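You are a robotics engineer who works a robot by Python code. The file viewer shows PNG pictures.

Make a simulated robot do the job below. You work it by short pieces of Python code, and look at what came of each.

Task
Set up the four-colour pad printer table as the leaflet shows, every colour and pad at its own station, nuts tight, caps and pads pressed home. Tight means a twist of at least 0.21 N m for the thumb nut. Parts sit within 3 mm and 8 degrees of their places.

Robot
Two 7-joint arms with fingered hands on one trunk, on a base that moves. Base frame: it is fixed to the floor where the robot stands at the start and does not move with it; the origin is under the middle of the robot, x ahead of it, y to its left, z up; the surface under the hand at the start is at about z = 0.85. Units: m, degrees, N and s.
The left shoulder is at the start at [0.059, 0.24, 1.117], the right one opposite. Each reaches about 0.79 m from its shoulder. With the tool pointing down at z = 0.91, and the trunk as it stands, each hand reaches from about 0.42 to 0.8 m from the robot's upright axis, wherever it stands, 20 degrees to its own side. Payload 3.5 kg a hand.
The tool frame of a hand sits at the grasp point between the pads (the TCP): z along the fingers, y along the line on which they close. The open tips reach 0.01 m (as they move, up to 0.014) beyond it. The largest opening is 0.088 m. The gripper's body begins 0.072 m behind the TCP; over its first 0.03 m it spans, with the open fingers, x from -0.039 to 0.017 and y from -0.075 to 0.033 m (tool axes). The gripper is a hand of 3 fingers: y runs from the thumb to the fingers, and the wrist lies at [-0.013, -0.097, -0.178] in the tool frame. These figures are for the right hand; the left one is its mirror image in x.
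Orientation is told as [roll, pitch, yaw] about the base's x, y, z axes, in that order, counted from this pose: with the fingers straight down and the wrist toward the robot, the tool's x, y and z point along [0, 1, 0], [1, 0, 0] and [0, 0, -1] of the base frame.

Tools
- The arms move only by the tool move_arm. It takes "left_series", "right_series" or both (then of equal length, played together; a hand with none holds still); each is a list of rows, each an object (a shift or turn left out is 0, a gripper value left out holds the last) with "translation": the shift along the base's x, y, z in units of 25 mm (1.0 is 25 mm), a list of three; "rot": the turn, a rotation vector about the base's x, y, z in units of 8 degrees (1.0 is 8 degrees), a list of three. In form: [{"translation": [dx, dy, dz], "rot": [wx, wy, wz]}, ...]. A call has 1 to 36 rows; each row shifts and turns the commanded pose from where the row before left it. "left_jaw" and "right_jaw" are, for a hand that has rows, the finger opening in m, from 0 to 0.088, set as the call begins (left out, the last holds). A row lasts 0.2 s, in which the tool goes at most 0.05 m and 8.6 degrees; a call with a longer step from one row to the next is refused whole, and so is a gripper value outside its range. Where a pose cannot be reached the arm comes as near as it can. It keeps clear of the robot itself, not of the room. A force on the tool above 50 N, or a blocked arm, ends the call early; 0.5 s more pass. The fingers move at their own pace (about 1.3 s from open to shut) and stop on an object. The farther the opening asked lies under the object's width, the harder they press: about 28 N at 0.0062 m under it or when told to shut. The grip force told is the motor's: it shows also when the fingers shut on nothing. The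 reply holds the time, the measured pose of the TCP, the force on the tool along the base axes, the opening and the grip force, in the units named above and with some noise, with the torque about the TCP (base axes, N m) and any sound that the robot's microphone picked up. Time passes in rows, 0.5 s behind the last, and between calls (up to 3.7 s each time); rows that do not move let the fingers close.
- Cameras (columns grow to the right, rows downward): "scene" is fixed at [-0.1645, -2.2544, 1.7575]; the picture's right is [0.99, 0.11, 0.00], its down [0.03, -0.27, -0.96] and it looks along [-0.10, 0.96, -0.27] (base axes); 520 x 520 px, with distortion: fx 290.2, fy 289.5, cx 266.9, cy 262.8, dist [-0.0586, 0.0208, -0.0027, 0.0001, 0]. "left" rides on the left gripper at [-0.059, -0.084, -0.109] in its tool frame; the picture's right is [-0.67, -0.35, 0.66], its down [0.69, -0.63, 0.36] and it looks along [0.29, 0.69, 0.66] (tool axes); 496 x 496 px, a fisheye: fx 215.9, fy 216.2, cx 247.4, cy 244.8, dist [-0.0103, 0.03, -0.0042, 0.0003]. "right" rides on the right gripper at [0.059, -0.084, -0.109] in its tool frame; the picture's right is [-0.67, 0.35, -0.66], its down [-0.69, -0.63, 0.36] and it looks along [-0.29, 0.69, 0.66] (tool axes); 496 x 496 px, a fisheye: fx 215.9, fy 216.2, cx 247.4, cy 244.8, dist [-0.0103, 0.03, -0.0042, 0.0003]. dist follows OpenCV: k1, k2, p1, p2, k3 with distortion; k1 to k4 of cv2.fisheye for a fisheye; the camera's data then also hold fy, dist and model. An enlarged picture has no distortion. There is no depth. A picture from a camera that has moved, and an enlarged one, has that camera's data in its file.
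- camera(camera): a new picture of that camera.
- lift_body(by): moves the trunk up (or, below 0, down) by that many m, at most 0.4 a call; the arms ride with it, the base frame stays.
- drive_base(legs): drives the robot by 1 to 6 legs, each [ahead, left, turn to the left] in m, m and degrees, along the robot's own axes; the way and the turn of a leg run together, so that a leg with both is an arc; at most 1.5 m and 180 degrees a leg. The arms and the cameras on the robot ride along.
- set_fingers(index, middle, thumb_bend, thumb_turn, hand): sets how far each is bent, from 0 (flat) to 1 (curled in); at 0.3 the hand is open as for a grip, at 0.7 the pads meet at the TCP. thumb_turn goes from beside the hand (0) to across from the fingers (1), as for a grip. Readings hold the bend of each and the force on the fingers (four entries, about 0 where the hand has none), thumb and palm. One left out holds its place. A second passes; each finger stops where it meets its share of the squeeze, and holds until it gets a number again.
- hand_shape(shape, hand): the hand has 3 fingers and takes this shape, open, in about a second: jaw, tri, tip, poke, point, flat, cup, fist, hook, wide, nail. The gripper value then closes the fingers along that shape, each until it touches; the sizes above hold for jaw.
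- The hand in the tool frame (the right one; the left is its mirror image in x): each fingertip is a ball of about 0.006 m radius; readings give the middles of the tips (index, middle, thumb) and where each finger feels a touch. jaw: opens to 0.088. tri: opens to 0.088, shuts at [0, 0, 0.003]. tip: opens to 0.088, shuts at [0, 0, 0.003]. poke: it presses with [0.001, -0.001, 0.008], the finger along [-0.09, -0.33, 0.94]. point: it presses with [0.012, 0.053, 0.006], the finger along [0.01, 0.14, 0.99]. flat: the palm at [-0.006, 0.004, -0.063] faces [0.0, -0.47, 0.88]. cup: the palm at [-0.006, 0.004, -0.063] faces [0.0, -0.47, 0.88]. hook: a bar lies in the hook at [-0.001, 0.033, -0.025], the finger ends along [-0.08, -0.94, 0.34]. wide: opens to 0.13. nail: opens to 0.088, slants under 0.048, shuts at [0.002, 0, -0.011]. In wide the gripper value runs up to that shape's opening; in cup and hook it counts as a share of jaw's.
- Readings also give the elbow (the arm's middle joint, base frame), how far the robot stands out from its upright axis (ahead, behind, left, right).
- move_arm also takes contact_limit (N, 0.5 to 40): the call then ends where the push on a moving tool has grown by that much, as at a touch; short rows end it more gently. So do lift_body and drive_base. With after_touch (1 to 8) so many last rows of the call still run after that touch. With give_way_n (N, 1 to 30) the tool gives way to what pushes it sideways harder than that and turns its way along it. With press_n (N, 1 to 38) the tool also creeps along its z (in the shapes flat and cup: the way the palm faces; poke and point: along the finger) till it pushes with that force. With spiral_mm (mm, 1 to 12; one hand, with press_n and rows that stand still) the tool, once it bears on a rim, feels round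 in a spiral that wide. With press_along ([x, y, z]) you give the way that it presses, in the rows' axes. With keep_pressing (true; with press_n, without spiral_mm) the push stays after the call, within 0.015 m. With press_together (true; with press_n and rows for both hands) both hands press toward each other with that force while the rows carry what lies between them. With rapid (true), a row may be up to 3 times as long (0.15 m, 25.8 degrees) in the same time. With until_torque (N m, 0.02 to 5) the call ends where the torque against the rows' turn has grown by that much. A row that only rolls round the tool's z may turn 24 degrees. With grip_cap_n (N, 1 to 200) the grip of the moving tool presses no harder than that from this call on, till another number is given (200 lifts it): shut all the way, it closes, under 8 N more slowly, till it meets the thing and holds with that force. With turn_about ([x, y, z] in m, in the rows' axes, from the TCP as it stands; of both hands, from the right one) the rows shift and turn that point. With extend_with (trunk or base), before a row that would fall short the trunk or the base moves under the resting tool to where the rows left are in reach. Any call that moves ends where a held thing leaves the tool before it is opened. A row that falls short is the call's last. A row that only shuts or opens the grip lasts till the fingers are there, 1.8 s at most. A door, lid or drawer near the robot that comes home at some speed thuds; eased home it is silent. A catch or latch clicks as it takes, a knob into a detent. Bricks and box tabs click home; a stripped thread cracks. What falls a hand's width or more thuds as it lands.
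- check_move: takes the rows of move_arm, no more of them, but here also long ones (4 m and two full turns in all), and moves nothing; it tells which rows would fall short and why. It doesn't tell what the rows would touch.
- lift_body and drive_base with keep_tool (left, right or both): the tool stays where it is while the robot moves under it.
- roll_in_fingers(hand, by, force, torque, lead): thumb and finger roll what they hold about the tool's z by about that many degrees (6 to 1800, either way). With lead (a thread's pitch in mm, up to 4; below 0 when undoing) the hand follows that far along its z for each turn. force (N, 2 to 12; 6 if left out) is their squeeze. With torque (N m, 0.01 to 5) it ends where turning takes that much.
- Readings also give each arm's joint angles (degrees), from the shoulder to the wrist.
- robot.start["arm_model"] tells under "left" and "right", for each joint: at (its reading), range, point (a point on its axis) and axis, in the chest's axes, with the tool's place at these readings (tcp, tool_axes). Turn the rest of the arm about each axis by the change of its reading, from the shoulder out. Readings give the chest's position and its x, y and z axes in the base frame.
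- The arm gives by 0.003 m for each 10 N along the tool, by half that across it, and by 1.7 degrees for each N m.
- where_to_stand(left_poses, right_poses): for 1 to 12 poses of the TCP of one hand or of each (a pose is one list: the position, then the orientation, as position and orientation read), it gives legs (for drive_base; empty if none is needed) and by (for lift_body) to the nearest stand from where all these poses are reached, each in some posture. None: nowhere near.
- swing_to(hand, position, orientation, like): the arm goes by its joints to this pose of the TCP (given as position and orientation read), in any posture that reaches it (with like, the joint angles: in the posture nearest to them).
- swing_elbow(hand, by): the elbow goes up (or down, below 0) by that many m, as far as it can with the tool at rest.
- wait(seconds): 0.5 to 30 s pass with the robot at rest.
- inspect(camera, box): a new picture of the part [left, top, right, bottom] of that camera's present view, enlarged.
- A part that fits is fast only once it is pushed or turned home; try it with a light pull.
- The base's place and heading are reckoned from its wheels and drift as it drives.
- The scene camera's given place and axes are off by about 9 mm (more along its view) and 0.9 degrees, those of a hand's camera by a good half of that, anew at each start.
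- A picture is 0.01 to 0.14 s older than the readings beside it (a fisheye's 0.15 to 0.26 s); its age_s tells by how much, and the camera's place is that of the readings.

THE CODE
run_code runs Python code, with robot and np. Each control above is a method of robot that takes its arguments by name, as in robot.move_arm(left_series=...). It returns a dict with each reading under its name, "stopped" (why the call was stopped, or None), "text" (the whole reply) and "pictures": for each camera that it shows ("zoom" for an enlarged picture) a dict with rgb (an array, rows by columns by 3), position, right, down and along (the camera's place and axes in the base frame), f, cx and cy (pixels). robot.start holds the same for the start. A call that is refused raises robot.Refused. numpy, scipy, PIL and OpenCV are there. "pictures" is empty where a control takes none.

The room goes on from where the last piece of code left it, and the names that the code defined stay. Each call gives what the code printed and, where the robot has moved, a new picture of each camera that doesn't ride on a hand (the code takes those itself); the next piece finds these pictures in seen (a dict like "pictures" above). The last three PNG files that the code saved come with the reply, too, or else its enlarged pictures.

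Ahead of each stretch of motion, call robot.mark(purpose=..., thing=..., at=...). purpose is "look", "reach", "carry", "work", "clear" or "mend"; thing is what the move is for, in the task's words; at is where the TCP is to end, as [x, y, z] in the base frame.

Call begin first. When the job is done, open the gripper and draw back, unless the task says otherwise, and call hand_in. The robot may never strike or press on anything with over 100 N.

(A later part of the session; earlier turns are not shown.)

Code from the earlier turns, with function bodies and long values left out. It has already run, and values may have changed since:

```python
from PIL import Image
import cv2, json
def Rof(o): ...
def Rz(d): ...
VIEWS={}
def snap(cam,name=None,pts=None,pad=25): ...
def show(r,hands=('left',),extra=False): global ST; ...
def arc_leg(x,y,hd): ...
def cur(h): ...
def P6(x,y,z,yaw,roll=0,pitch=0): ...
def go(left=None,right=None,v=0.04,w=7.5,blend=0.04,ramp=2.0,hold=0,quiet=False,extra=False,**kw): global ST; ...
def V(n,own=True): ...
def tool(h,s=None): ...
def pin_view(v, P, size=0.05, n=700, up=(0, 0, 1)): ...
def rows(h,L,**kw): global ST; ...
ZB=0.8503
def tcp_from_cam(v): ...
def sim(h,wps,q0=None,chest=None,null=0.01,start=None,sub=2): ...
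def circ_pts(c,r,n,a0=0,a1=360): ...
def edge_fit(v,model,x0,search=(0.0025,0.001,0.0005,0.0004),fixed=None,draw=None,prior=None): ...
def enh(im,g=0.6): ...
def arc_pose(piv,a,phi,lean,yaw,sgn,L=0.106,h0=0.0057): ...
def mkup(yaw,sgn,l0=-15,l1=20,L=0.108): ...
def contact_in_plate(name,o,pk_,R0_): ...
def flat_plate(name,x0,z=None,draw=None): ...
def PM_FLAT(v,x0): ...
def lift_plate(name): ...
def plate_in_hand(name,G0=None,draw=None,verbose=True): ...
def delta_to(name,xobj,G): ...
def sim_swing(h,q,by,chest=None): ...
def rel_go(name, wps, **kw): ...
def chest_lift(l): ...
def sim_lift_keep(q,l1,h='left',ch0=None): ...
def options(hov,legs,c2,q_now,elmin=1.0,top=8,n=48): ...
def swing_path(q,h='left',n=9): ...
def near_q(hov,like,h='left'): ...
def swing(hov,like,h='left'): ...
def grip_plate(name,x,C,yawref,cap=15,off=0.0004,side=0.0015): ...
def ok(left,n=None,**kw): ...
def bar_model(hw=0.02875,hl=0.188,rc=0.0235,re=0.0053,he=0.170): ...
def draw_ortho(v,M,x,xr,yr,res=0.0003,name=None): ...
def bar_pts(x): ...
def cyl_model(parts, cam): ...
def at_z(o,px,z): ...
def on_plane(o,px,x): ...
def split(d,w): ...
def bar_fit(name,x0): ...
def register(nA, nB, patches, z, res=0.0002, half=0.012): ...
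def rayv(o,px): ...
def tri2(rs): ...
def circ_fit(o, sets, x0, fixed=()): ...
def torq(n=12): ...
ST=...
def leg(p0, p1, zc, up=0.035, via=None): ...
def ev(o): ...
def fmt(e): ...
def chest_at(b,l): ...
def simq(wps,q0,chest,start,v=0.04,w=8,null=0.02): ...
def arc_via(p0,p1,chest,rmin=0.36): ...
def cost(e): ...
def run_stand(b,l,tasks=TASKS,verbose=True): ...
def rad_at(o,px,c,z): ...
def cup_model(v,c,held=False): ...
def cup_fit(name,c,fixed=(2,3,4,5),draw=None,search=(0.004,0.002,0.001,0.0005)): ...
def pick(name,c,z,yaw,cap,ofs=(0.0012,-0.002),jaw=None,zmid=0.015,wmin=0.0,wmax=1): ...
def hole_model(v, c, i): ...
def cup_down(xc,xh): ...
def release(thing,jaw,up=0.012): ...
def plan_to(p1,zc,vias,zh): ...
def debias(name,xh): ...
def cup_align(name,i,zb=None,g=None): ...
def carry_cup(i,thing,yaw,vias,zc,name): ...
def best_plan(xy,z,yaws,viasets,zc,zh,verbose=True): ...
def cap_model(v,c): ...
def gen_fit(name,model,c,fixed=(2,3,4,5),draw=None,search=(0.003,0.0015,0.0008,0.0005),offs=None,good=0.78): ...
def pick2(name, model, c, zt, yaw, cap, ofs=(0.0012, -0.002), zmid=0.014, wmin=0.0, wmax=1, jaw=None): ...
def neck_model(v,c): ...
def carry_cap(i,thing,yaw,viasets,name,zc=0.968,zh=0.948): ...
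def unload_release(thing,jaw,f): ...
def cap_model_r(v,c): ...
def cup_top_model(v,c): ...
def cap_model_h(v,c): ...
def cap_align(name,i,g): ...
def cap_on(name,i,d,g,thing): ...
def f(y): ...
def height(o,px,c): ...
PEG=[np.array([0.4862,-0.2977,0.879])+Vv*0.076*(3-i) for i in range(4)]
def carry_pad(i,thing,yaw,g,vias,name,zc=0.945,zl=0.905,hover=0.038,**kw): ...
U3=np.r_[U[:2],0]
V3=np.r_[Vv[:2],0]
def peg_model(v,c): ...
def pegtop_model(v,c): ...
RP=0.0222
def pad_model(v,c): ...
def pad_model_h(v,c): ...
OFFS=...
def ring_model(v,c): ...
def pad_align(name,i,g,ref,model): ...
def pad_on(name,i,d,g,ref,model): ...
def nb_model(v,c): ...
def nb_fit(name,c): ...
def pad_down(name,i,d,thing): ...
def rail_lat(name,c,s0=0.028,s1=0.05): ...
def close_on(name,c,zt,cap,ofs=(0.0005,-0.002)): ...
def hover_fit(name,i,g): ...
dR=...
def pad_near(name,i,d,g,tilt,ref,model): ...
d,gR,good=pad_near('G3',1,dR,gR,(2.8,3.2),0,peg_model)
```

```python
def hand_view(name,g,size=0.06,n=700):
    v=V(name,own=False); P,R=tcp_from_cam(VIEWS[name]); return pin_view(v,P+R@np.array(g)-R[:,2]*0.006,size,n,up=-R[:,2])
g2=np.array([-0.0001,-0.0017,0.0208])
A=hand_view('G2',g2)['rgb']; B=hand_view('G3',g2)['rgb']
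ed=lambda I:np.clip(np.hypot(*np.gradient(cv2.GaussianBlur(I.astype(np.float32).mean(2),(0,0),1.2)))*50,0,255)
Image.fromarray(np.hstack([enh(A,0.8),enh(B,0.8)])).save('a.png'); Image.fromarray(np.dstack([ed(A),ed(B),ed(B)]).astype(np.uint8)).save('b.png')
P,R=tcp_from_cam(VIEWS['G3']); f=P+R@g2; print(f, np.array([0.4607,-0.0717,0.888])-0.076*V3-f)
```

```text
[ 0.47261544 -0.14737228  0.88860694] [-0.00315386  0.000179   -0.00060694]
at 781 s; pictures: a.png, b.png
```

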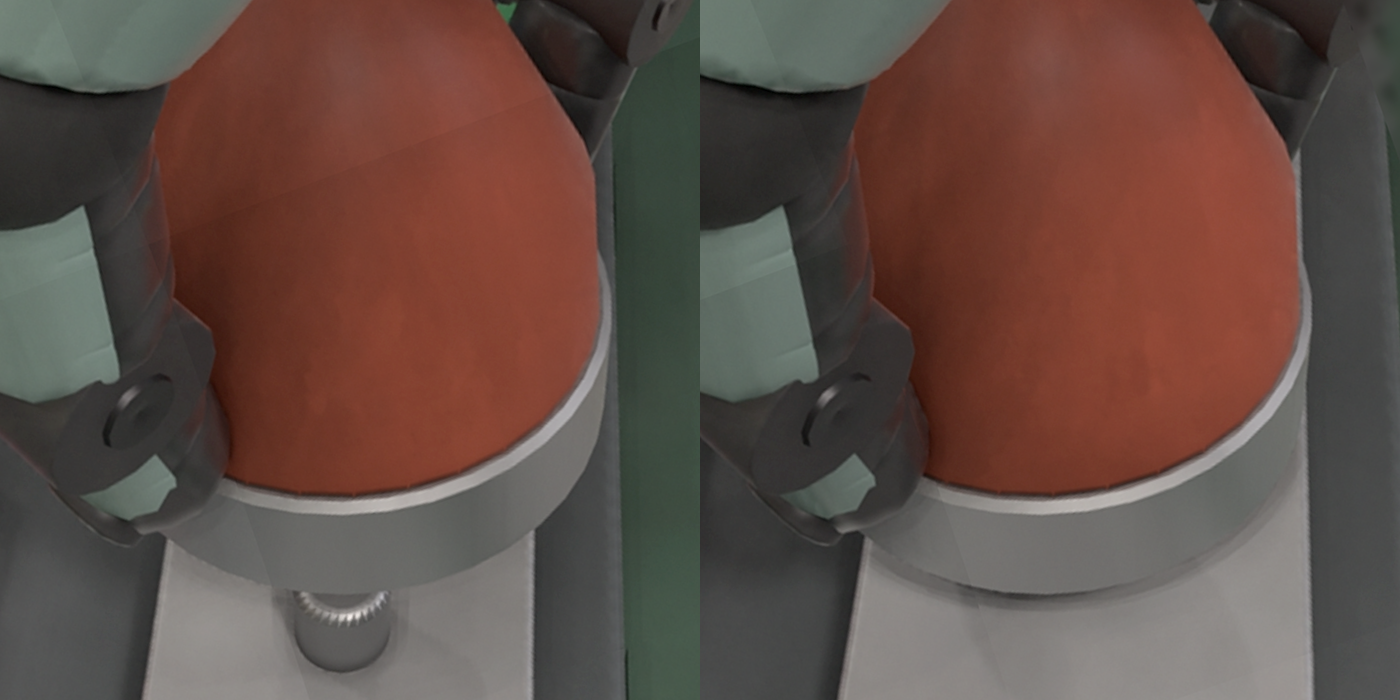

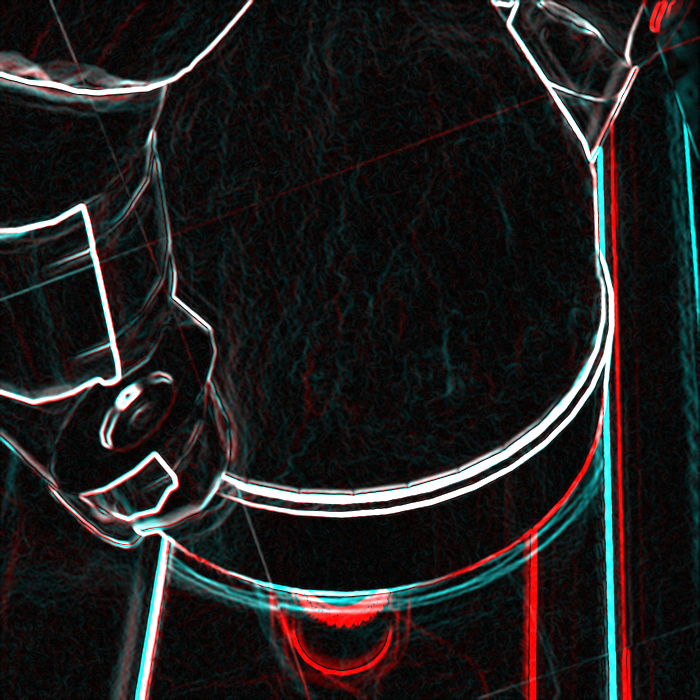

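```python
z0=ST['left_position'][2]
r=rows('left',[[-0.003,0.0002,0.0003],[0,0,0]]+[[0,0,-0.0015]]*9,contact_limit=3.5); dn=z0-r['left_position'][2]; print('down',round(dn,4))
if dn>0.006:
    robot.mark(purpose='work',thing='red pad',at=[float(a) for a in r['left_position']])
    r=rows('left',[[0,0,0]]*7,press_n=14,press_along=[0,0,-1],left_jaw=0.0,grip_cap_n=22)
snap('left','G4',[tool('left')[0],PEG[1],PEG[0],np.array(PEG[1])+0.038*V3],pad=35)
xq,qq=gen_fit('G4',peg_model,np.array(PEG[0]),fixed=(2,3,4,5),search=(0.001,0.0005),good=0.85,offs=OFFS)
P,R=tcp_from_cam(VIEWS['G4']); print('rigid delta to peg top',(xq[:3]-0.076*V3+[0,0,0.009]-(P+R@g2)).round(4))
o=pin_view(V('G4',own=False),np.array(PEG[1])+[0,0,0.015],0.085,800); Image.fromarray(enh(o['rgb'],0.8)).save('a.png')
```

```text
t=783.3 stopped=stopped in row 7 (left hand): the force on the tool changed by as much as was asked; the commanded pose now lies on the row's line, as far along as the tool got
 left pos [0.4649, -0.1464, 0.9077] ori [4.3, -0.9, -115.0] F [0.8, 0.6, -0.6] T [0.0, -0.03, 0.01] w 0.0311 grip 9.5 elbow [0.51, 0.22, 1.0] q [29, 30, -31, 111, 77, -89, 6]
   tips [[-0.0055, 0.0207, 0.0042], [0.0094, 0.02, 0.0036], [0.0012, -0.0259, 0.0014]] ff [6.8, 3.7, 0.0, 0.1, 9.9, 0.0]
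 base [0.1167, 0.1081, -46.1] chest [0.1121, 0.1107, 1.2323]
 left_touch: [[-0.005, 0.0183, 0.0045], [0.0072, 0.018, 0.0081], [0.0003, -0.0218, 0.0027]]
 left joints allow a turn about the tool's z of: [250.0, -90.0]
 stopped in row 7 (left hand): the force on the tool changed by as much as was asked; the commanded pose now lies on the row's line, as far along as the tool got
down 0.0031
G4 (24, 24, 0.1) [ 0.4594 -0.0716  0.879   0.      0.      0.    ]
rigid delta to peg top [ 0.001  -0.0005  0.0015]
at 783 s; pictures: scene, a.png
```

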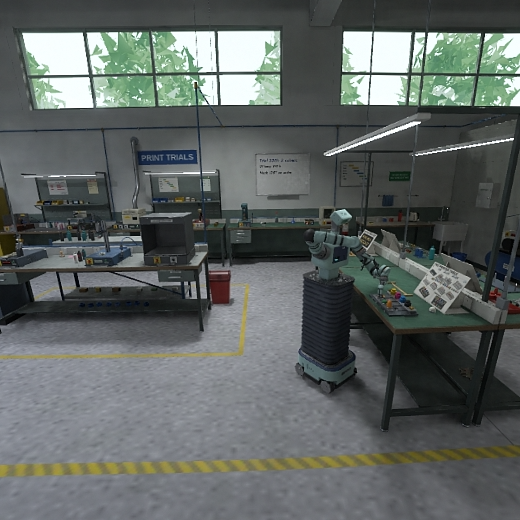

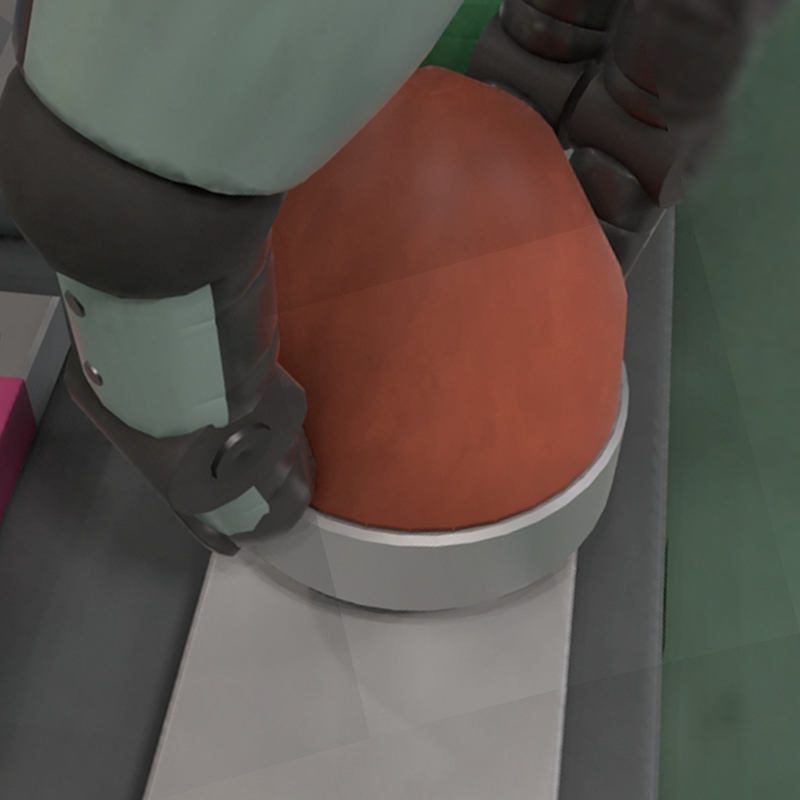

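```python
A=hand_view('G2',g2)['rgb']; B=hand_view('G4',g2)['rgb']
Image.fromarray(np.dstack([ed(A),ed(B),ed(B)]).astype(np.uint8)).save('b.png')
def ring_h(v,c):
    az=np.arctan2(v['position'][1]-c[1],v['position'][0]-c[0])
    return cyl_model([(RP,0.0009,-15,15,10),(RP,0.0112,-20,90,40)],az)
for n in('G2','G3','G4'):
    P,R=tcp_from_cam(VIEWS[n]); v=V(n,own=False); t=(3.4,2.9) if n=='G2' else (0.6,-0.3)
    x0=np.r_[P+R@g2,t,0]; xx,q=edge_fit(v,ring_h(v,x0),x0,search=(0.0008,0.0004),fixed=(3,4,5),draw=('c.png',700)); print(n,q,xx.round(4),(R.T@(xx[:3]-P)).round(4))
print(xq[:3]-0.076*V3+[0,0,0.009]-xx[:3])
```

```text
G2 (48, 50, 0.21) [ 0.4686 -0.1466  0.9202  3.4     2.9     0.    ] [-0.0003 -0.0021  0.0201]
G3 (50, 50, 0.22) [ 0.4725 -0.1469  0.8894  0.6    -0.3     0.    ] [-0.0003 -0.0021  0.02  ]
G4 (50, 50, 0.34) [ 0.4671 -0.1474  0.8857  0.6    -0.3     0.    ] [ 0.0003 -0.0009  0.0216]
[0.00100165 0.00038566 0.00228946]
at 783 s; pictures: b.png, c.png
```

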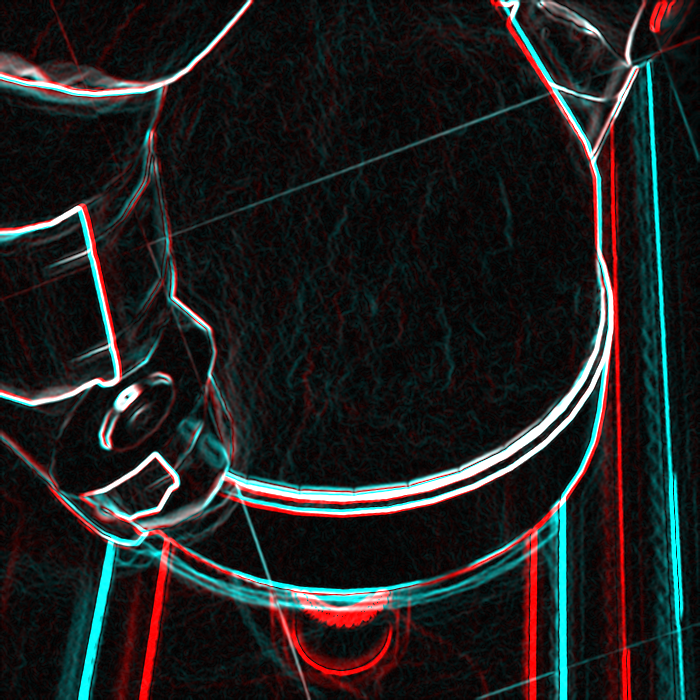

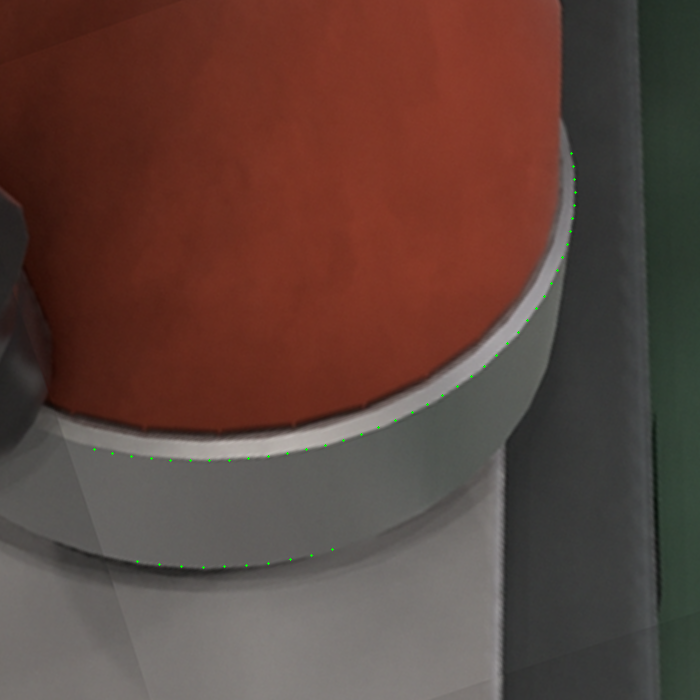

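```python
z0=ST['left_position'][2]
r=rows('left',[[0.0012,-0.0004,0.0002],[0,0,0]]+[[0,0,-0.0015]]*8,contact_limit=3.5); dn=z0-r['left_position'][2]; print('down',round(dn,4))
if dn>0.004:
    robot.mark(purpose='work',thing='red pad',at=[float(a) for a in r['left_position']])
    r=rows('left',[[0,0,0]]*7,press_n=14,press_along=[0,0,-1],left_jaw=0.0,grip_cap_n=22)
snap('left','G5',[tool('left')[0],PEG[1],PEG[0],np.array(PEG[1])+0.038*V3],pad=35)
xq,qq=gen_fit('G5',peg_model,np.array(PEG[0]),fixed=(2,3,4,5),search=(0.001,0.0005),good=0.85,offs=OFFS)
P,R=tcp_from_cam(VIEWS['G5']); print('rigid delta to peg top',(xq[:3]-0.076*V3+[0,0,0.009]-(P+R@g2)).round(4))
o=pin_view(V('G5',own=False),np.array(PEG[1])+[0,0,0.015],0.085,800); Image.fromarray(enh(o['rgb'],0.8)).save('a.png')
```

```text
t=785.7 stopped=stopped in row 10 (left hand): the force on the tool changed by as much as was asked; the commanded pose now lies on the row's line, as far along as the tool got
 left pos [0.4678, -0.1479, 0.8998] ori [4.3, -0.9, -115.0] F [2.3, 0.3, 0.9] T [-0.03, -0.03, 0.0] w 0.0303 grip 10.4 elbow [0.51, 0.22, 1.0] q [28, 29, -31, 110, 76, -88, 4]
   tips [[-0.0055, 0.0207, 0.0042], [0.009, 0.0191, 0.004], [0.0001, -0.0263, 0.0031]] ff [6.7, 3.3, 0.0, 0.0, 10.0, 0.0]
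 base [0.1167, 0.1081, -46.1] chest [0.1126, 0.1106, 1.2323]
 left_touch: [[-0.005, 0.0181, 0.0036], [0.007, 0.0182, 0.0091], [-0.0002, -0.021, 0.0025]]
 left joints allow a turn about the tool's z of: [240.0, -90.0]
 stopped in row 10 (left hand): the force on the tool changed by as much as was asked; the commanded pose now lies on the row's line, as far along as the tool got
down 0.0079
t=787.2 stopped=None
 left pos [0.4667, -0.1477, 0.8985] ori [4.6, -1.3, -114.8] F [4.5, -0.3, 13.7] T [-0.1, -0.03, 0.07] w 0.0294 grip 21.8 elbow [0.5, 0.22, 1.0] q [28, 29, -31, 110, 75, -87, 3]
   tips [[-0.004, 0.0205, 0.003], [0.0092, 0.0196, 0.003], [0.0014, -0.0253, 0.0018]] ff [14.2, 11.3, 0.1, 0.0, 23.7, 0.0]
 base [0.1167, 0.1082, -46.1] chest [0.1117, 0.1104, 1.2313]
 left_mean force: [3.86, -0.47, 11.02]
 left_touch: [[-0.0039, 0.0174, 0.0033], [0.0066, 0.0176, 0.0084], [0.0015, -0.0223, 0.0033]]
 right_mean force: [0.04, 0.14, 0.04]
 left joints allow a turn about the tool's z of: [240.0, -90.0]
 heard: snap
G5 (24, 24, 0.19) [ 0.4601 -0.0691  0.879   0.      0.      0.    ]
rigid delta to peg top [-0.0001  0.0009  0.012 ]
at 787 s; pictures: scene, a.png
```

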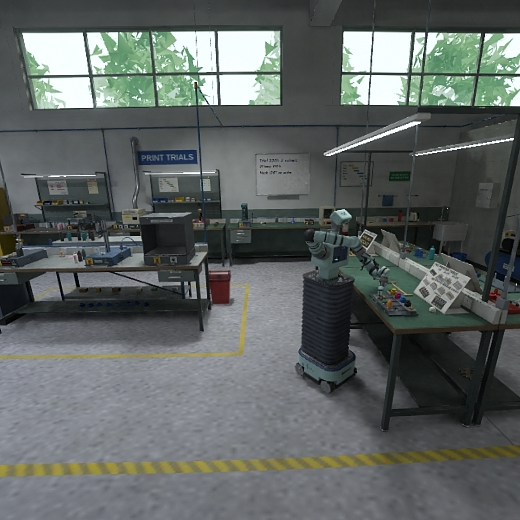

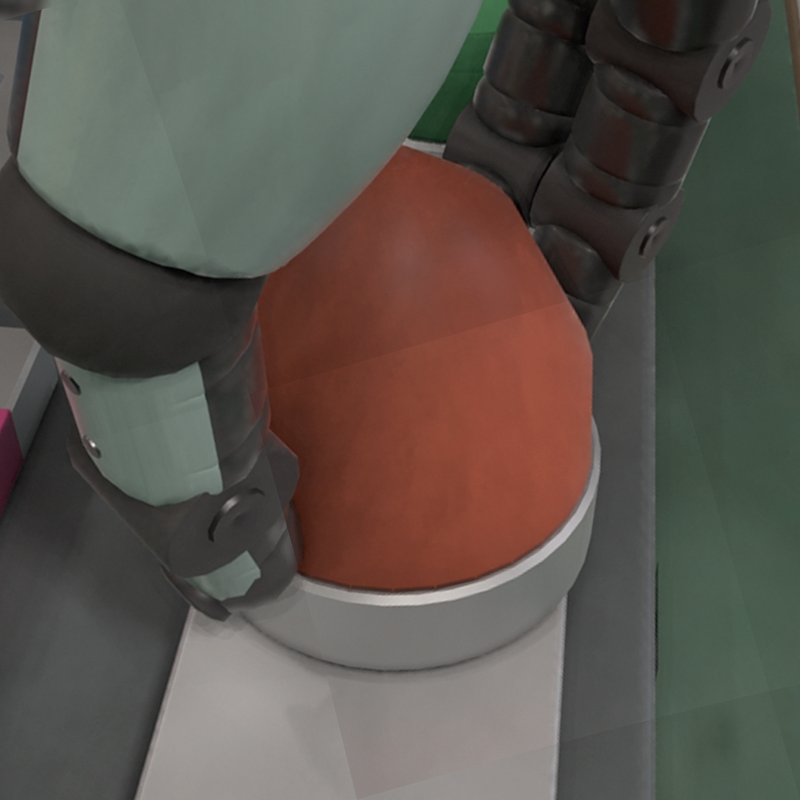

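```python
WH=np.array([0.798,-0.2842])
print(robot.where_to_stand(left_poses=[[0.798,-0.2842,0.87,0,0,-55],[0.798,-0.2842,0.93,0,0,-55],[0.46,-0.071,0.90,0,0,-115]])['text'][:600])
print({k:ST[k] for k in ST if 'stands out' in k or 'reach' in k or 'extent' in k or 'ahead' in k}); print([k for k in ST if not k.startswith('left') and not k.startswith('right')])
Image.fromarray(np.zeros((8,8,3),np.uint8)).save('a.png')
```

```text
legs: [[0.15, -0.15, 0.0]]
by: -0.3
{'stands out': [0.538, 0.244, 0.433, 0.538]}
['stopped', 'text', 'time_s', 'trunk travel left (down, up)', 'robot x, y, heading', 'stands out', 'chest position', 'chest axes', 'heard', 'pictures']
at 787 s; pictures: scene, a.png
```

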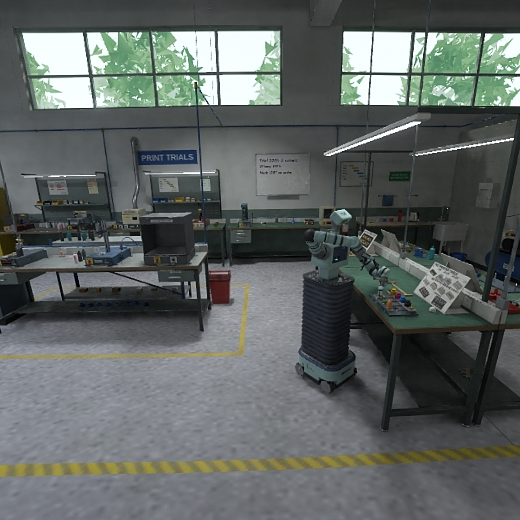

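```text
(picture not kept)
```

```python
b0=np.array(ST['robot x, y, heading']); e=np.array([0.1338,-0.991])
def trial(s,hd,l,ywW,ywP):
    b=np.r_[b0[:2]+s*e,hd]; ch=chest_at(b,l)
    # the hand rides with the base
    c=cur('left'); p=Rz(hd-b0[2])@np.r_[c[:2]-b0[:2],0]; st=P6(p[0]+b[0],p[1]+b[1],0.99,c[5]+hd-b0[2])
    W=[P6(0.70,-0.27,0.975,(st[5]+ywW)/2),P6(*WH,0.93,ywW),P6(*WH,0.869,ywW)]
    o=sim('left',W,chest=ch,start=st); e1=ev(o)
    W2=[P6(*WH,0.965,ywW),P6(0.62,-0.17,0.975,(ywW+ywP)/2),P6(0.46,-0.071,0.95,ywP),P6(0.46,-0.071,0.898,ywP)]
    e2=ev(sim('left',W2,q0=e1['q'],chest=ch,start=W[-1]))
    print(s,hd,l,ywW,ywP,'\n   ',fmt(e1),'\n   ',fmt(e2))
for s,hd,l in((0,-46,0.0),(0,-46,-0.05),(0.12,-46,0.113),(0.16,-46,0.113),(0.2,-46,0.113),(0,-75,0.113),(0.06,-65,0.113)):
    for ywW in(-50,):
        trial(s,hd,l,ywW,-125)
```

```text
0 -46 0.0 -50 -125 
    m  21 err 0.035 ez 1.006 dq  5 trav  271 q [ 78.  26. -29.  33.  60. -67.  28.] E [0.58 0.03 1.05] 
    m  10 err 0.000 ez 0.933 dq  9 trav  325 q [  35.   45.  -19.  133.  108. -105.   19.] E [0.58 0.24 0.93]
0 -46 -0.05 -50 -125 
    m  29 err 0.332 ez 0.805 dq 30 trav  399 q [ 78.  32. -25.  52.  62. -83.  40.] E [0.61 0.04 0.99] 
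    m   5 err 0.000 ez 0.895 dq  7 trav  303 q [  43.   46.  -13.  139.  120. -115.   33.] E [0.61 0.21 0.9 ]
0.12 -46 0.113 -50 -125 
    m  31 err 0.000 ez 1.047 dq  5 trav  199 q [ 49.  28. -20.  51.  52. -62.  23.] E [0.57 0.02 1.07] 
    m   7 err 0.000 ez 1.016 dq  6 trav  328 q [ -3.  45. -13. 133.  95. -93. -12.] E [0.48 0.28 1.02]
0.16 -46 0.113 -50 -125 
    m  31 err 0.000 ez 1.047 dq  4 trav  185 q [ 41.  32. -17.  63.  53. -67.  26.] E [0.57 0.03 1.05] 
    m   3 err 0.000 ez 1.027 dq  5 trav  329 q [-12.  47.  -7. 137.  97. -92. -17.] E [0.46 0.28 1.03]
0.2 -46 0.113 -50 -125 
    m  31 err 0.000 ez 1.037 dq  4 trav  182 q [ 34.  36. -14.  73.  55. -70.  27.] E [0.57 0.03 1.04] 
    m   2 err 0.057 ez 1.038 dq 14 trav  427 q [-22.  48.   0. 140. 100. -91. -24.] E [0.43 0.27 1.04]
0 -75 0.113 -50 -125 
    m  30 err 0.000 ez 1.048 dq  4 trav  281 q [ 30.  47.  -2.  57.  53. -63.  32.] E [0.59 0.04 1.07] 
    m   4 err 0.000 ez 1.038 dq  6 trav  316 q [-22.  45.   6. 135.  88. -82.  -7.] E [0.54 0.29 1.04]
0.06 -65 0.113 -50 -125 
    m  31 err 0.000 ez 1.048 dq  4 trav  236 q [ 33.  42.  -7.  62.  52. -66.  32.] E [0.59 0.04 1.06] 
    m   2 err 0.000 ez 1.033 dq  6 trav  317 q [-20.  45.   1. 137.  90. -85. -10.] E [0.51 0.28 1.03]
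at 787 s; pictures: none, as the robot has not moved
```

```python
for s in(0.10,0.115):
  for ywW in(-55,-70,-85):
    b=np.r_[b0[:2]+s*e,b0[2]]; ch=chest_at(b,0.113); c=cur('left'); t=WH-s*e
    W0=[P6(c[0],c[1],0.965,c[5]),P6(0.62,-0.16,0.975,(c[5]+ywW)/2),P6(t[0]-0.04,t[1],0.965,ywW),P6(*t,0.93,ywW)]
    e0=ev(sim('left',W0)); e1=ev(sim('left',[P6(*WH,0.869,ywW)],q0=e0['q'],chest=ch,start=P6(*WH,0.93,ywW)))
    print(s,ywW,'\n   ',fmt(e0),'\n   ',fmt(e1))
    for ywP in(-125,-145):
        W2=[P6(*WH,0.965,ywW),P6(0.62,-0.17,0.975,(ywW+ywP)/2),P6(0.46,-0.071,0.95,ywP),P6(0.46,-0.071,0.898,ywP)]
        print('   ',ywP,fmt(ev(sim('left',W2,q0=e1['q'],chest=ch,start=P6(*WH,0.869,ywW)))))
```

```text
0.1 -55 
    m  33 err 0.000 ez 0.999 dq  6 trav  226 q [ 54.  31. -20.  52.  59. -70.  21.] E [0.56 0.13 1.1 ] 
    m  39 err 0.000 ez 1.089 dq  3 trav   39 q [ 54.  27. -21.  41.  57. -57.  12.] E [0.57 0.02 1.09]
    -125 m   9 err 0.000 ez 1.016 dq  7 trav  326 q [  2.  46. -17. 131.  94. -91. -10.] E [0.49 0.28 1.02]
    -145 m  15 err 0.000 ez 1.020 dq  6 trav  345 q [   9.   46.  -20.  125.  109. -101.  -23.] E [0.51 0.25 1.02]
0.1 -70 
    m  33 err 0.000 ez 0.999 dq  7 trav  218 q [ 57.  30. -17.  44.  72. -70.  -3.] E [0.57 0.12 1.11] 
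    m  27 err 0.000 ez 1.106 dq  4 trav   47 q [ 59.  25. -17.  29.  71. -58. -17.] E [ 0.57 -0.    1.11]
    -125 m   9 err 0.000 ez 1.012 dq  7 trav  326 q [  2.  45. -16. 131.  94. -93. -10.] E [0.49 0.28 1.01]
    -145 m  15 err 0.000 ez 1.016 dq  7 trav  334 q [   8.   45.  -19.  125.  109. -103.  -23.] E [0.51 0.25 1.02]
0.1 -85 
    m  26 err 0.000 ez 0.999 dq  9 trav  259 q [ 64.  29. -15.  28.  83. -73. -29.] E [0.57 0.09 1.14] 
    m  11 err 0.011 ez 1.142 dq  8 trav   75 q [ 66.  26. -28.  13.  97. -61. -44.] E [ 0.57 -0.02  1.14]
    -125 m   8 err 0.009 ez 1.125 dq 10 trav  339 q [ 19.  70. -43. 132.  88. -57. -11.] E [0.58 0.28 1.12]
    -145 m  11 err 0.009 ez 1.109 dq 10 trav  321 q [ 23.  66. -42. 126. 107. -71. -32.] E [0.58 0.26 1.11]
0.115 -55 
    m  33 err 0.000 ez 0.999 dq  6 trav  214 q [ 51.  32. -19.  57.  60. -72.  22.] E [0.57 0.15 1.09] 
    m  45 err 0.000 ez 1.077 dq  3 trav   37 q [ 50.  29. -21.  47.  57. -60.  15.] E [0.57 0.02 1.08]
    -125 m   7 err 0.000 ez 1.020 dq  6 trav  321 q [ -1.  47. -15. 133.  95. -91. -12.] E [0.49 0.28 1.02]
    -145 m  13 err 0.000 ez 1.024 dq  6 trav  340 q [   6.   47.  -18.  127.  109. -101.  -25.] E [0.51 0.25 1.02]
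0.115 -70 
    m  33 err 0.000 ez 0.999 dq  6 trav  203 q [ 53.  32. -16.  50.  72. -72.  -1.] E [0.57 0.14 1.1 ] 
    m  36 err 0.000 ez 1.091 dq  3 trav   39 q [ 54.  28. -17.  38.  70. -61. -12.] E [0.57 0.01 1.09]
    -125 m   7 err 0.000 ez 1.016 dq  7 trav  313 q [ -2.  46. -14. 133.  95. -92. -12.] E [0.48 0.28 1.02]
    -145 m  13 err 0.000 ez 1.019 dq  6 trav  322 q [   5.   46.  -17.  127.  109. -102.  -24.] E [0.51 0.25 1.02]
0.115 -85 
    m  33 err 0.000 ez 0.999 dq  8 trav  233 q [ 59.  31. -15.  37.  84. -76. -24.] E [0.57 0.12 1.12] 
    m   3 err 0.003 ez 1.121 dq 14 trav   90 q [ 68.  24. -12.   5.  85. -62. -50.] E [ 0.57 -0.05  1.16]
    -125 m   8 err 0.301 ez 1.148 dq 24 trav  310 q [  73.   15.   -1.   10.   86. -106.  -41.] E [ 0.55 -0.08  1.17]
    -145 m   8 err 0.340 ez 1.142 dq 11 trav  170 q [ 73.  -4. -12.  10.  75. -86. -41.] E [ 0.46 -0.14  1.14]
at 787 s; pictures: none, as the robot has not moved
```

```python
r=unload_release('red pad',0.054,13)
s=0.10; ywW=-55; c=cur('left'); R=Rof(np.array([0,0,float(ywW)])); h=np.r_[WH,0]-R@[0,-0.002,0]; t=h[:2]-s*e
W0=[P6(c[0],c[1],0.97,c[5]),P6(0.62,-0.16,0.977,(c[5]+ywW)/2),P6(t[0]-0.04,t[1],0.965,ywW),P6(*t,0.928,ywW)]
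k=ok(W0); print(k,fmt(ev(sim('left',W0))))
if k[0]:
    robot.mark(purpose='reach',thing='white pad',at=[float(h[0]),float(h[1]),0.869])
    r=go(W0,v=0.045,blend=0.025,left_jaw=0.064)
    b=np.array(ST['robot x, y, heading']); leg=arc_leg(*(b[:2]+s*e),b[2]); print(leg)
    if not r['stopped']:
        r=robot.drive_base(legs=[leg]); show(r)
        snap('left','H0',[np.r_[WH,ZB],np.r_[WH,ZB+0.05]],pad=35)
        v=V('H0',own=False); o=pin_view(v,np.r_[WH,ZB+0.02],0.11,800); Image.fromarray(enh(o['rgb'],0.8)).save('a.png')
        Image.fromarray(cv2.resize(v['rgb'],(800,800),interpolation=cv2.INTER_AREA)).save('b.png')
        xw,qw=gen_fit('H0',pad_model,np.r_[WH,ZB],draw='c.png',good=0.88)
```

```text
unloaded [2.2, -1.1, 0.5]
(True, 'every row is in reach') m  32 err 0.000 ez 1.007 dq  6 trav  221 q [ 54.  30. -20.  51.  60. -69.  20.] E [0.56 0.13 1.1 ]
t=793.4 stopped=None
 left pos [0.7836, -0.1877, 0.9271] ori [0.3, 0.0, -55.4] F [-0.7, 0.7, 0.3] T [0.0, 0.0, 0.0] w 0.0636 grip 0.1 elbow [0.56, 0.13, 1.09] q [54, 31, -20, 54, 59, -71, 22]
 base [0.1167, 0.1081, -46.1] chest [0.1132, 0.1089, 1.2324]
 left joints allow a turn about the tool's z of: [30.0, -70.0]
[0.08068433162985111, -0.05907514730785024, 0.0]
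t=795.1 stopped=None
 left pos [0.798, -0.2906, 0.9268] ori [0.3, 0.1, -55.0] F [0.6, 0.4, -0.3] T [-0.02, -0.01, 0.02] w 0.0636 grip 0.2 elbow [0.58, 0.04, 1.09] q [53, 31, -20, 55, 59, -71, 23]
 base [0.1312, 0.0066, -46.2] chest [0.1265, 0.0078, 1.2319]
H0 (62, 62, 0.22) [ 0.7986 -0.2868  0.8503  0.      0.      0.    ]
at 795 s; pictures: scene, a.png, b.png, c.png
```

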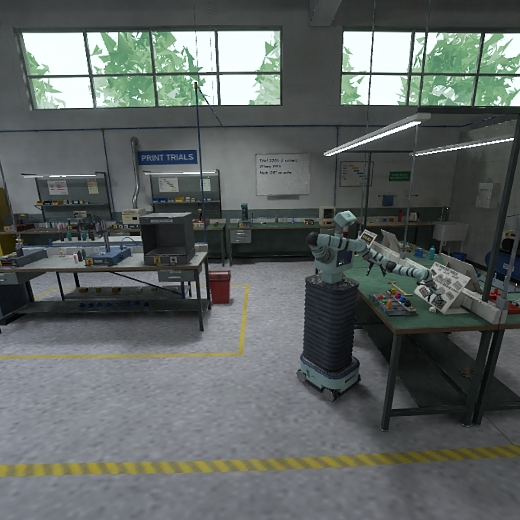

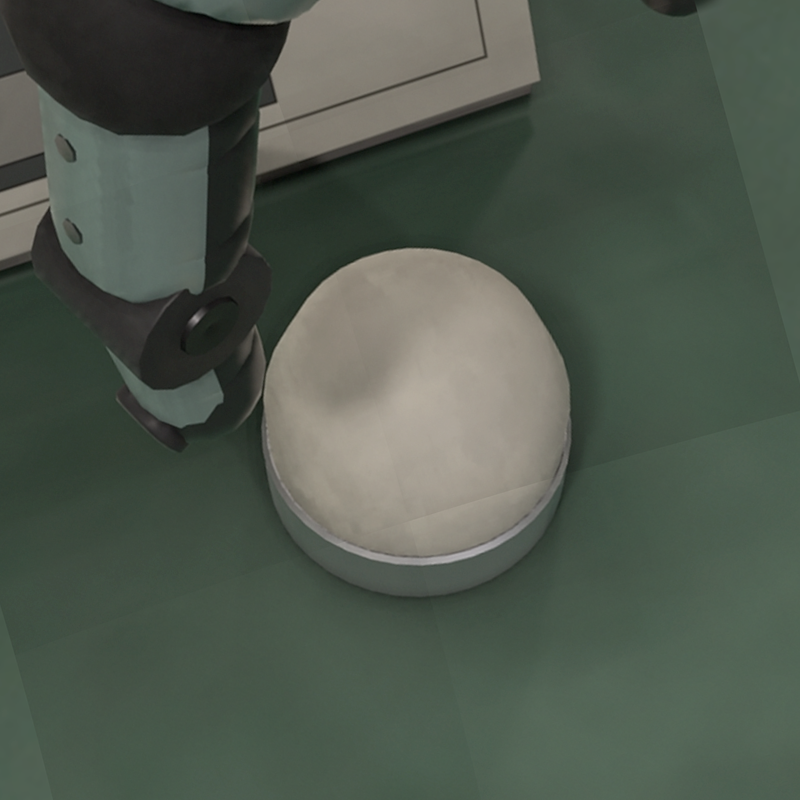

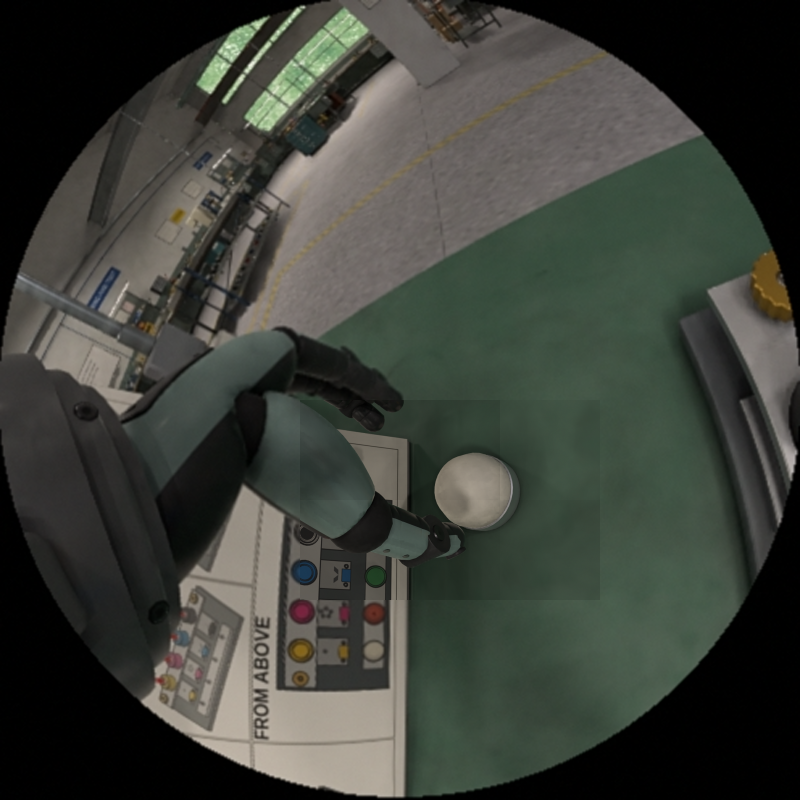

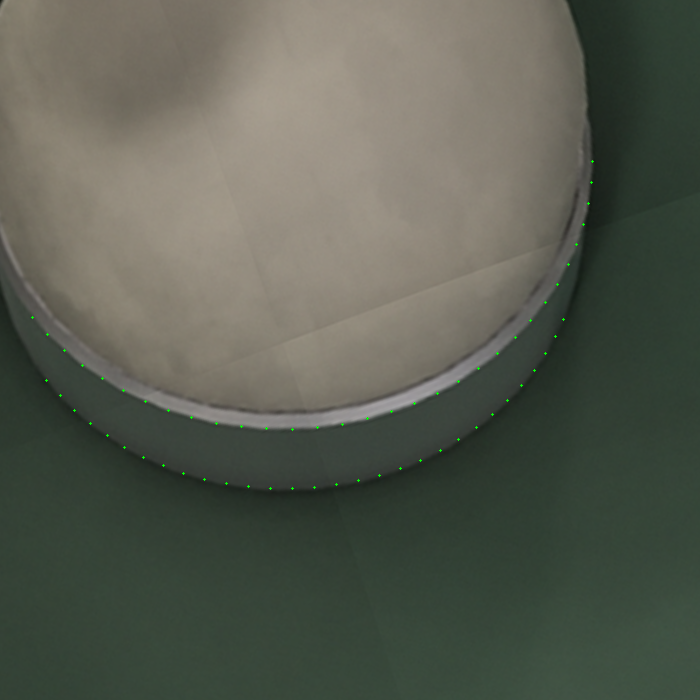

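```python
R=Rof(np.array([0,0,-55.])); g=xw[:3]-R@[0.0005,-0.002,0]; z=ZB+0.018
rel_go('H0',[P6(g[0],g[1],z+0.03,-55),P6(g[0],g[1],z+0.001,-55)],v=0.016,blend=0.008,hold=2,quiet=True)
gW=close_on('H1',xw[:3].copy(),0.018,10)
```

```text
H1 (70, 70, 0.35) [ 0.7981 -0.2836  0.8495  0.      0.      0.    ]
trim [-0.0011 -0.0002 -0.0024]
t=798.5 stopped=None
 left pos [0.7987, -0.2887, 0.8667] ori [0.3, 0.0, -55.0] F [0.0, -0.2, 0.2] T [0.0, 0.01, -0.02] w 0.0368 grip 9.9 elbow [0.57, 0.02, 1.08] q [53, 27, -22, 42, 56, -58, 14]
   tips [[-0.0053, 0.0228, 0.0026], [0.0113, 0.0211, 0.0027], [-0.0002, -0.0291, 0.0017]] ff [2.2, 1.6, 0.0, 0.1, 3.9, 0.0]
 base [0.1311, 0.007, -46.2] chest [0.1258, 0.0105, 1.2313]
 left_mean force: [0.2, -0.37, 0.26]
 left_touch: [[-0.005, 0.0188, 0.0048], [0.0072, 0.0175, 0.005], [0.0003, -0.0238, 0.0032]]
 right_mean force: [-0.13, 0.0, -0.12]
 left joints allow a turn about the tool's z of: [20.0, -60.0]
H1c (69, 70, 0.16) [ 0.799  -0.2848  0.8489  0.4507  0.7967  0.    ]
in hand [ 0.0011 -0.0027  0.0178]
at 798 s; pictures: scene, a.png, c.png
```

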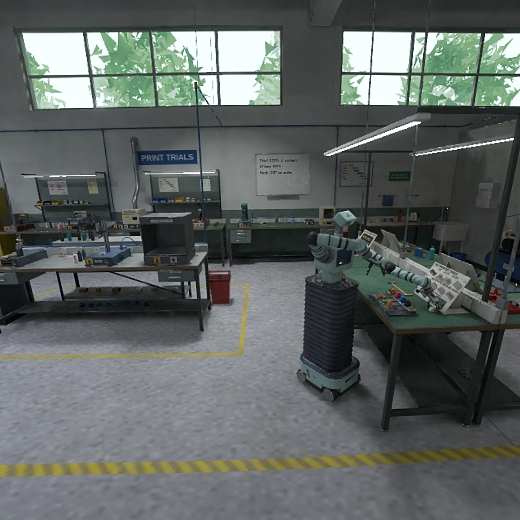

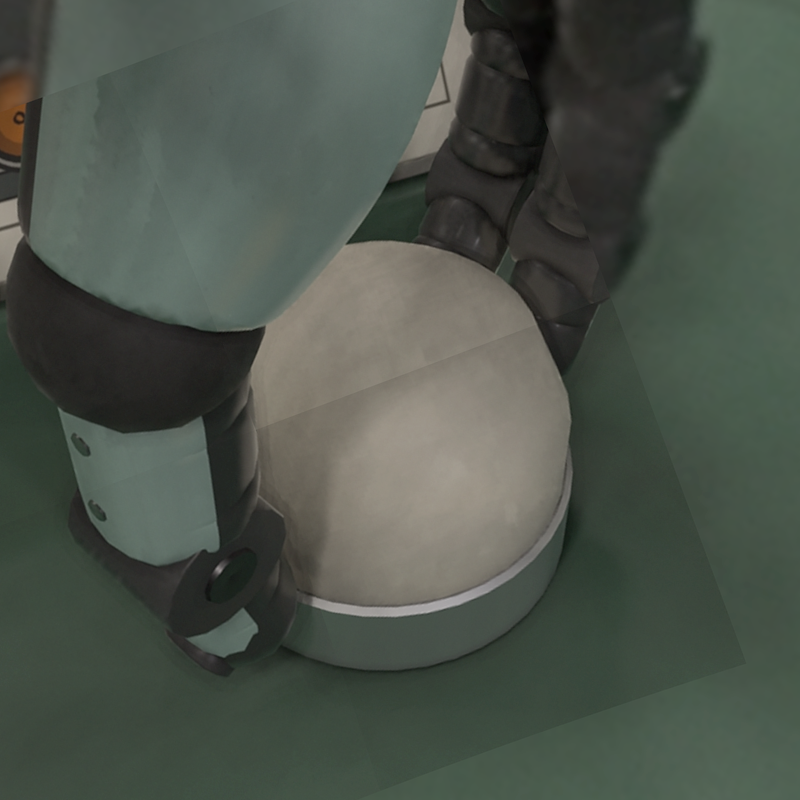

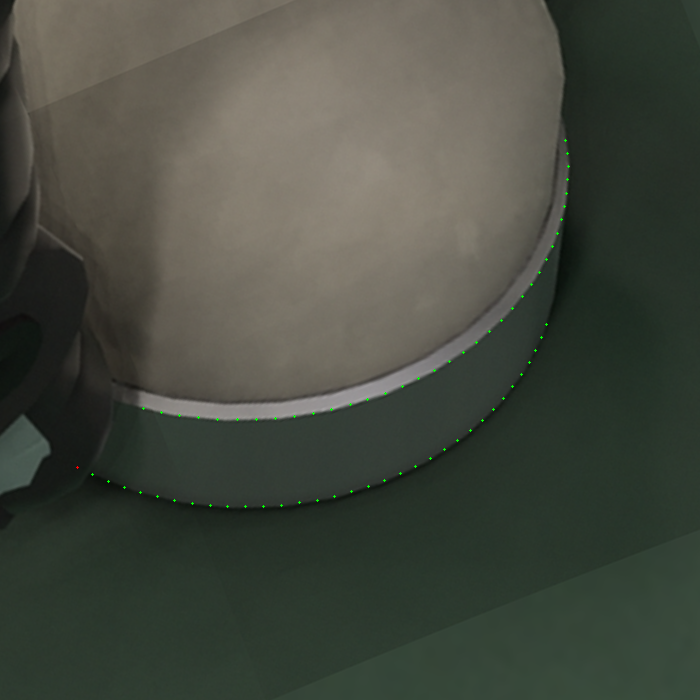

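```python
if carry_pad(0,'white pad',-138,gW,[(0.735,-0.245),(0.59,-0.145)],'H2',zc=0.975,zl=0.935,hover=0.041):
    dW,gW,xp=hover_fit('H2',0,gW)
```

```text
m  12 err 0.000 ez 1.015 dq  7 trav  355 q [  6.  46. -18. 128. 104. -98. -19.] E [0.5  0.26 1.01]
(True, 'every row is in reach')
t=802.2 stopped=None
 left pos [0.4551, -0.0711, 0.94] ori [-0.3, -0.2, -138.0] F [-0.3, -0.4, -1.3] T [0.02, 0.01, -0.01] w 0.0323 grip 10.0 elbow [0.53, 0.26, 1.04] q [10, 51, -18, 133, 110, -98, -11]
   tips [[-0.0058, 0.0206, 0.0035], [0.0084, 0.02, 0.0039], [-0.0006, -0.0269, 0.0029]] ff [5.1, 4.4, 0.0, 0.1, 8.9, 0.0]
 base [0.1311, 0.007, -46.2] chest [0.126, 0.0116, 1.2321]
 left_mean force: [0.13, -0.13, -1.08]
 left_touch: [[-0.0047, 0.0176, 0.0037], [0.0082, 0.0175, 0.0047], [-0.0001, -0.0225, 0.0025]]
 right_mean force: [0.23, 0.12, 0.17]
 left joints allow a turn about the tool's z of: [210.0, -30.0]
H2 (67, 70, 0.25) [ 0.4568 -0.0701  0.9207  3.052  -1.0569  0.    ]
in hand [ 0.0008 -0.0023  0.019 ]
H2 (24, 24, 0.26) [ 0.4598 -0.0727  0.879   0.      0.      0.    ]
delta [ 0.003  -0.0026 -0.0327]
at 802 s; pictures: scene, a.png, b.png
```

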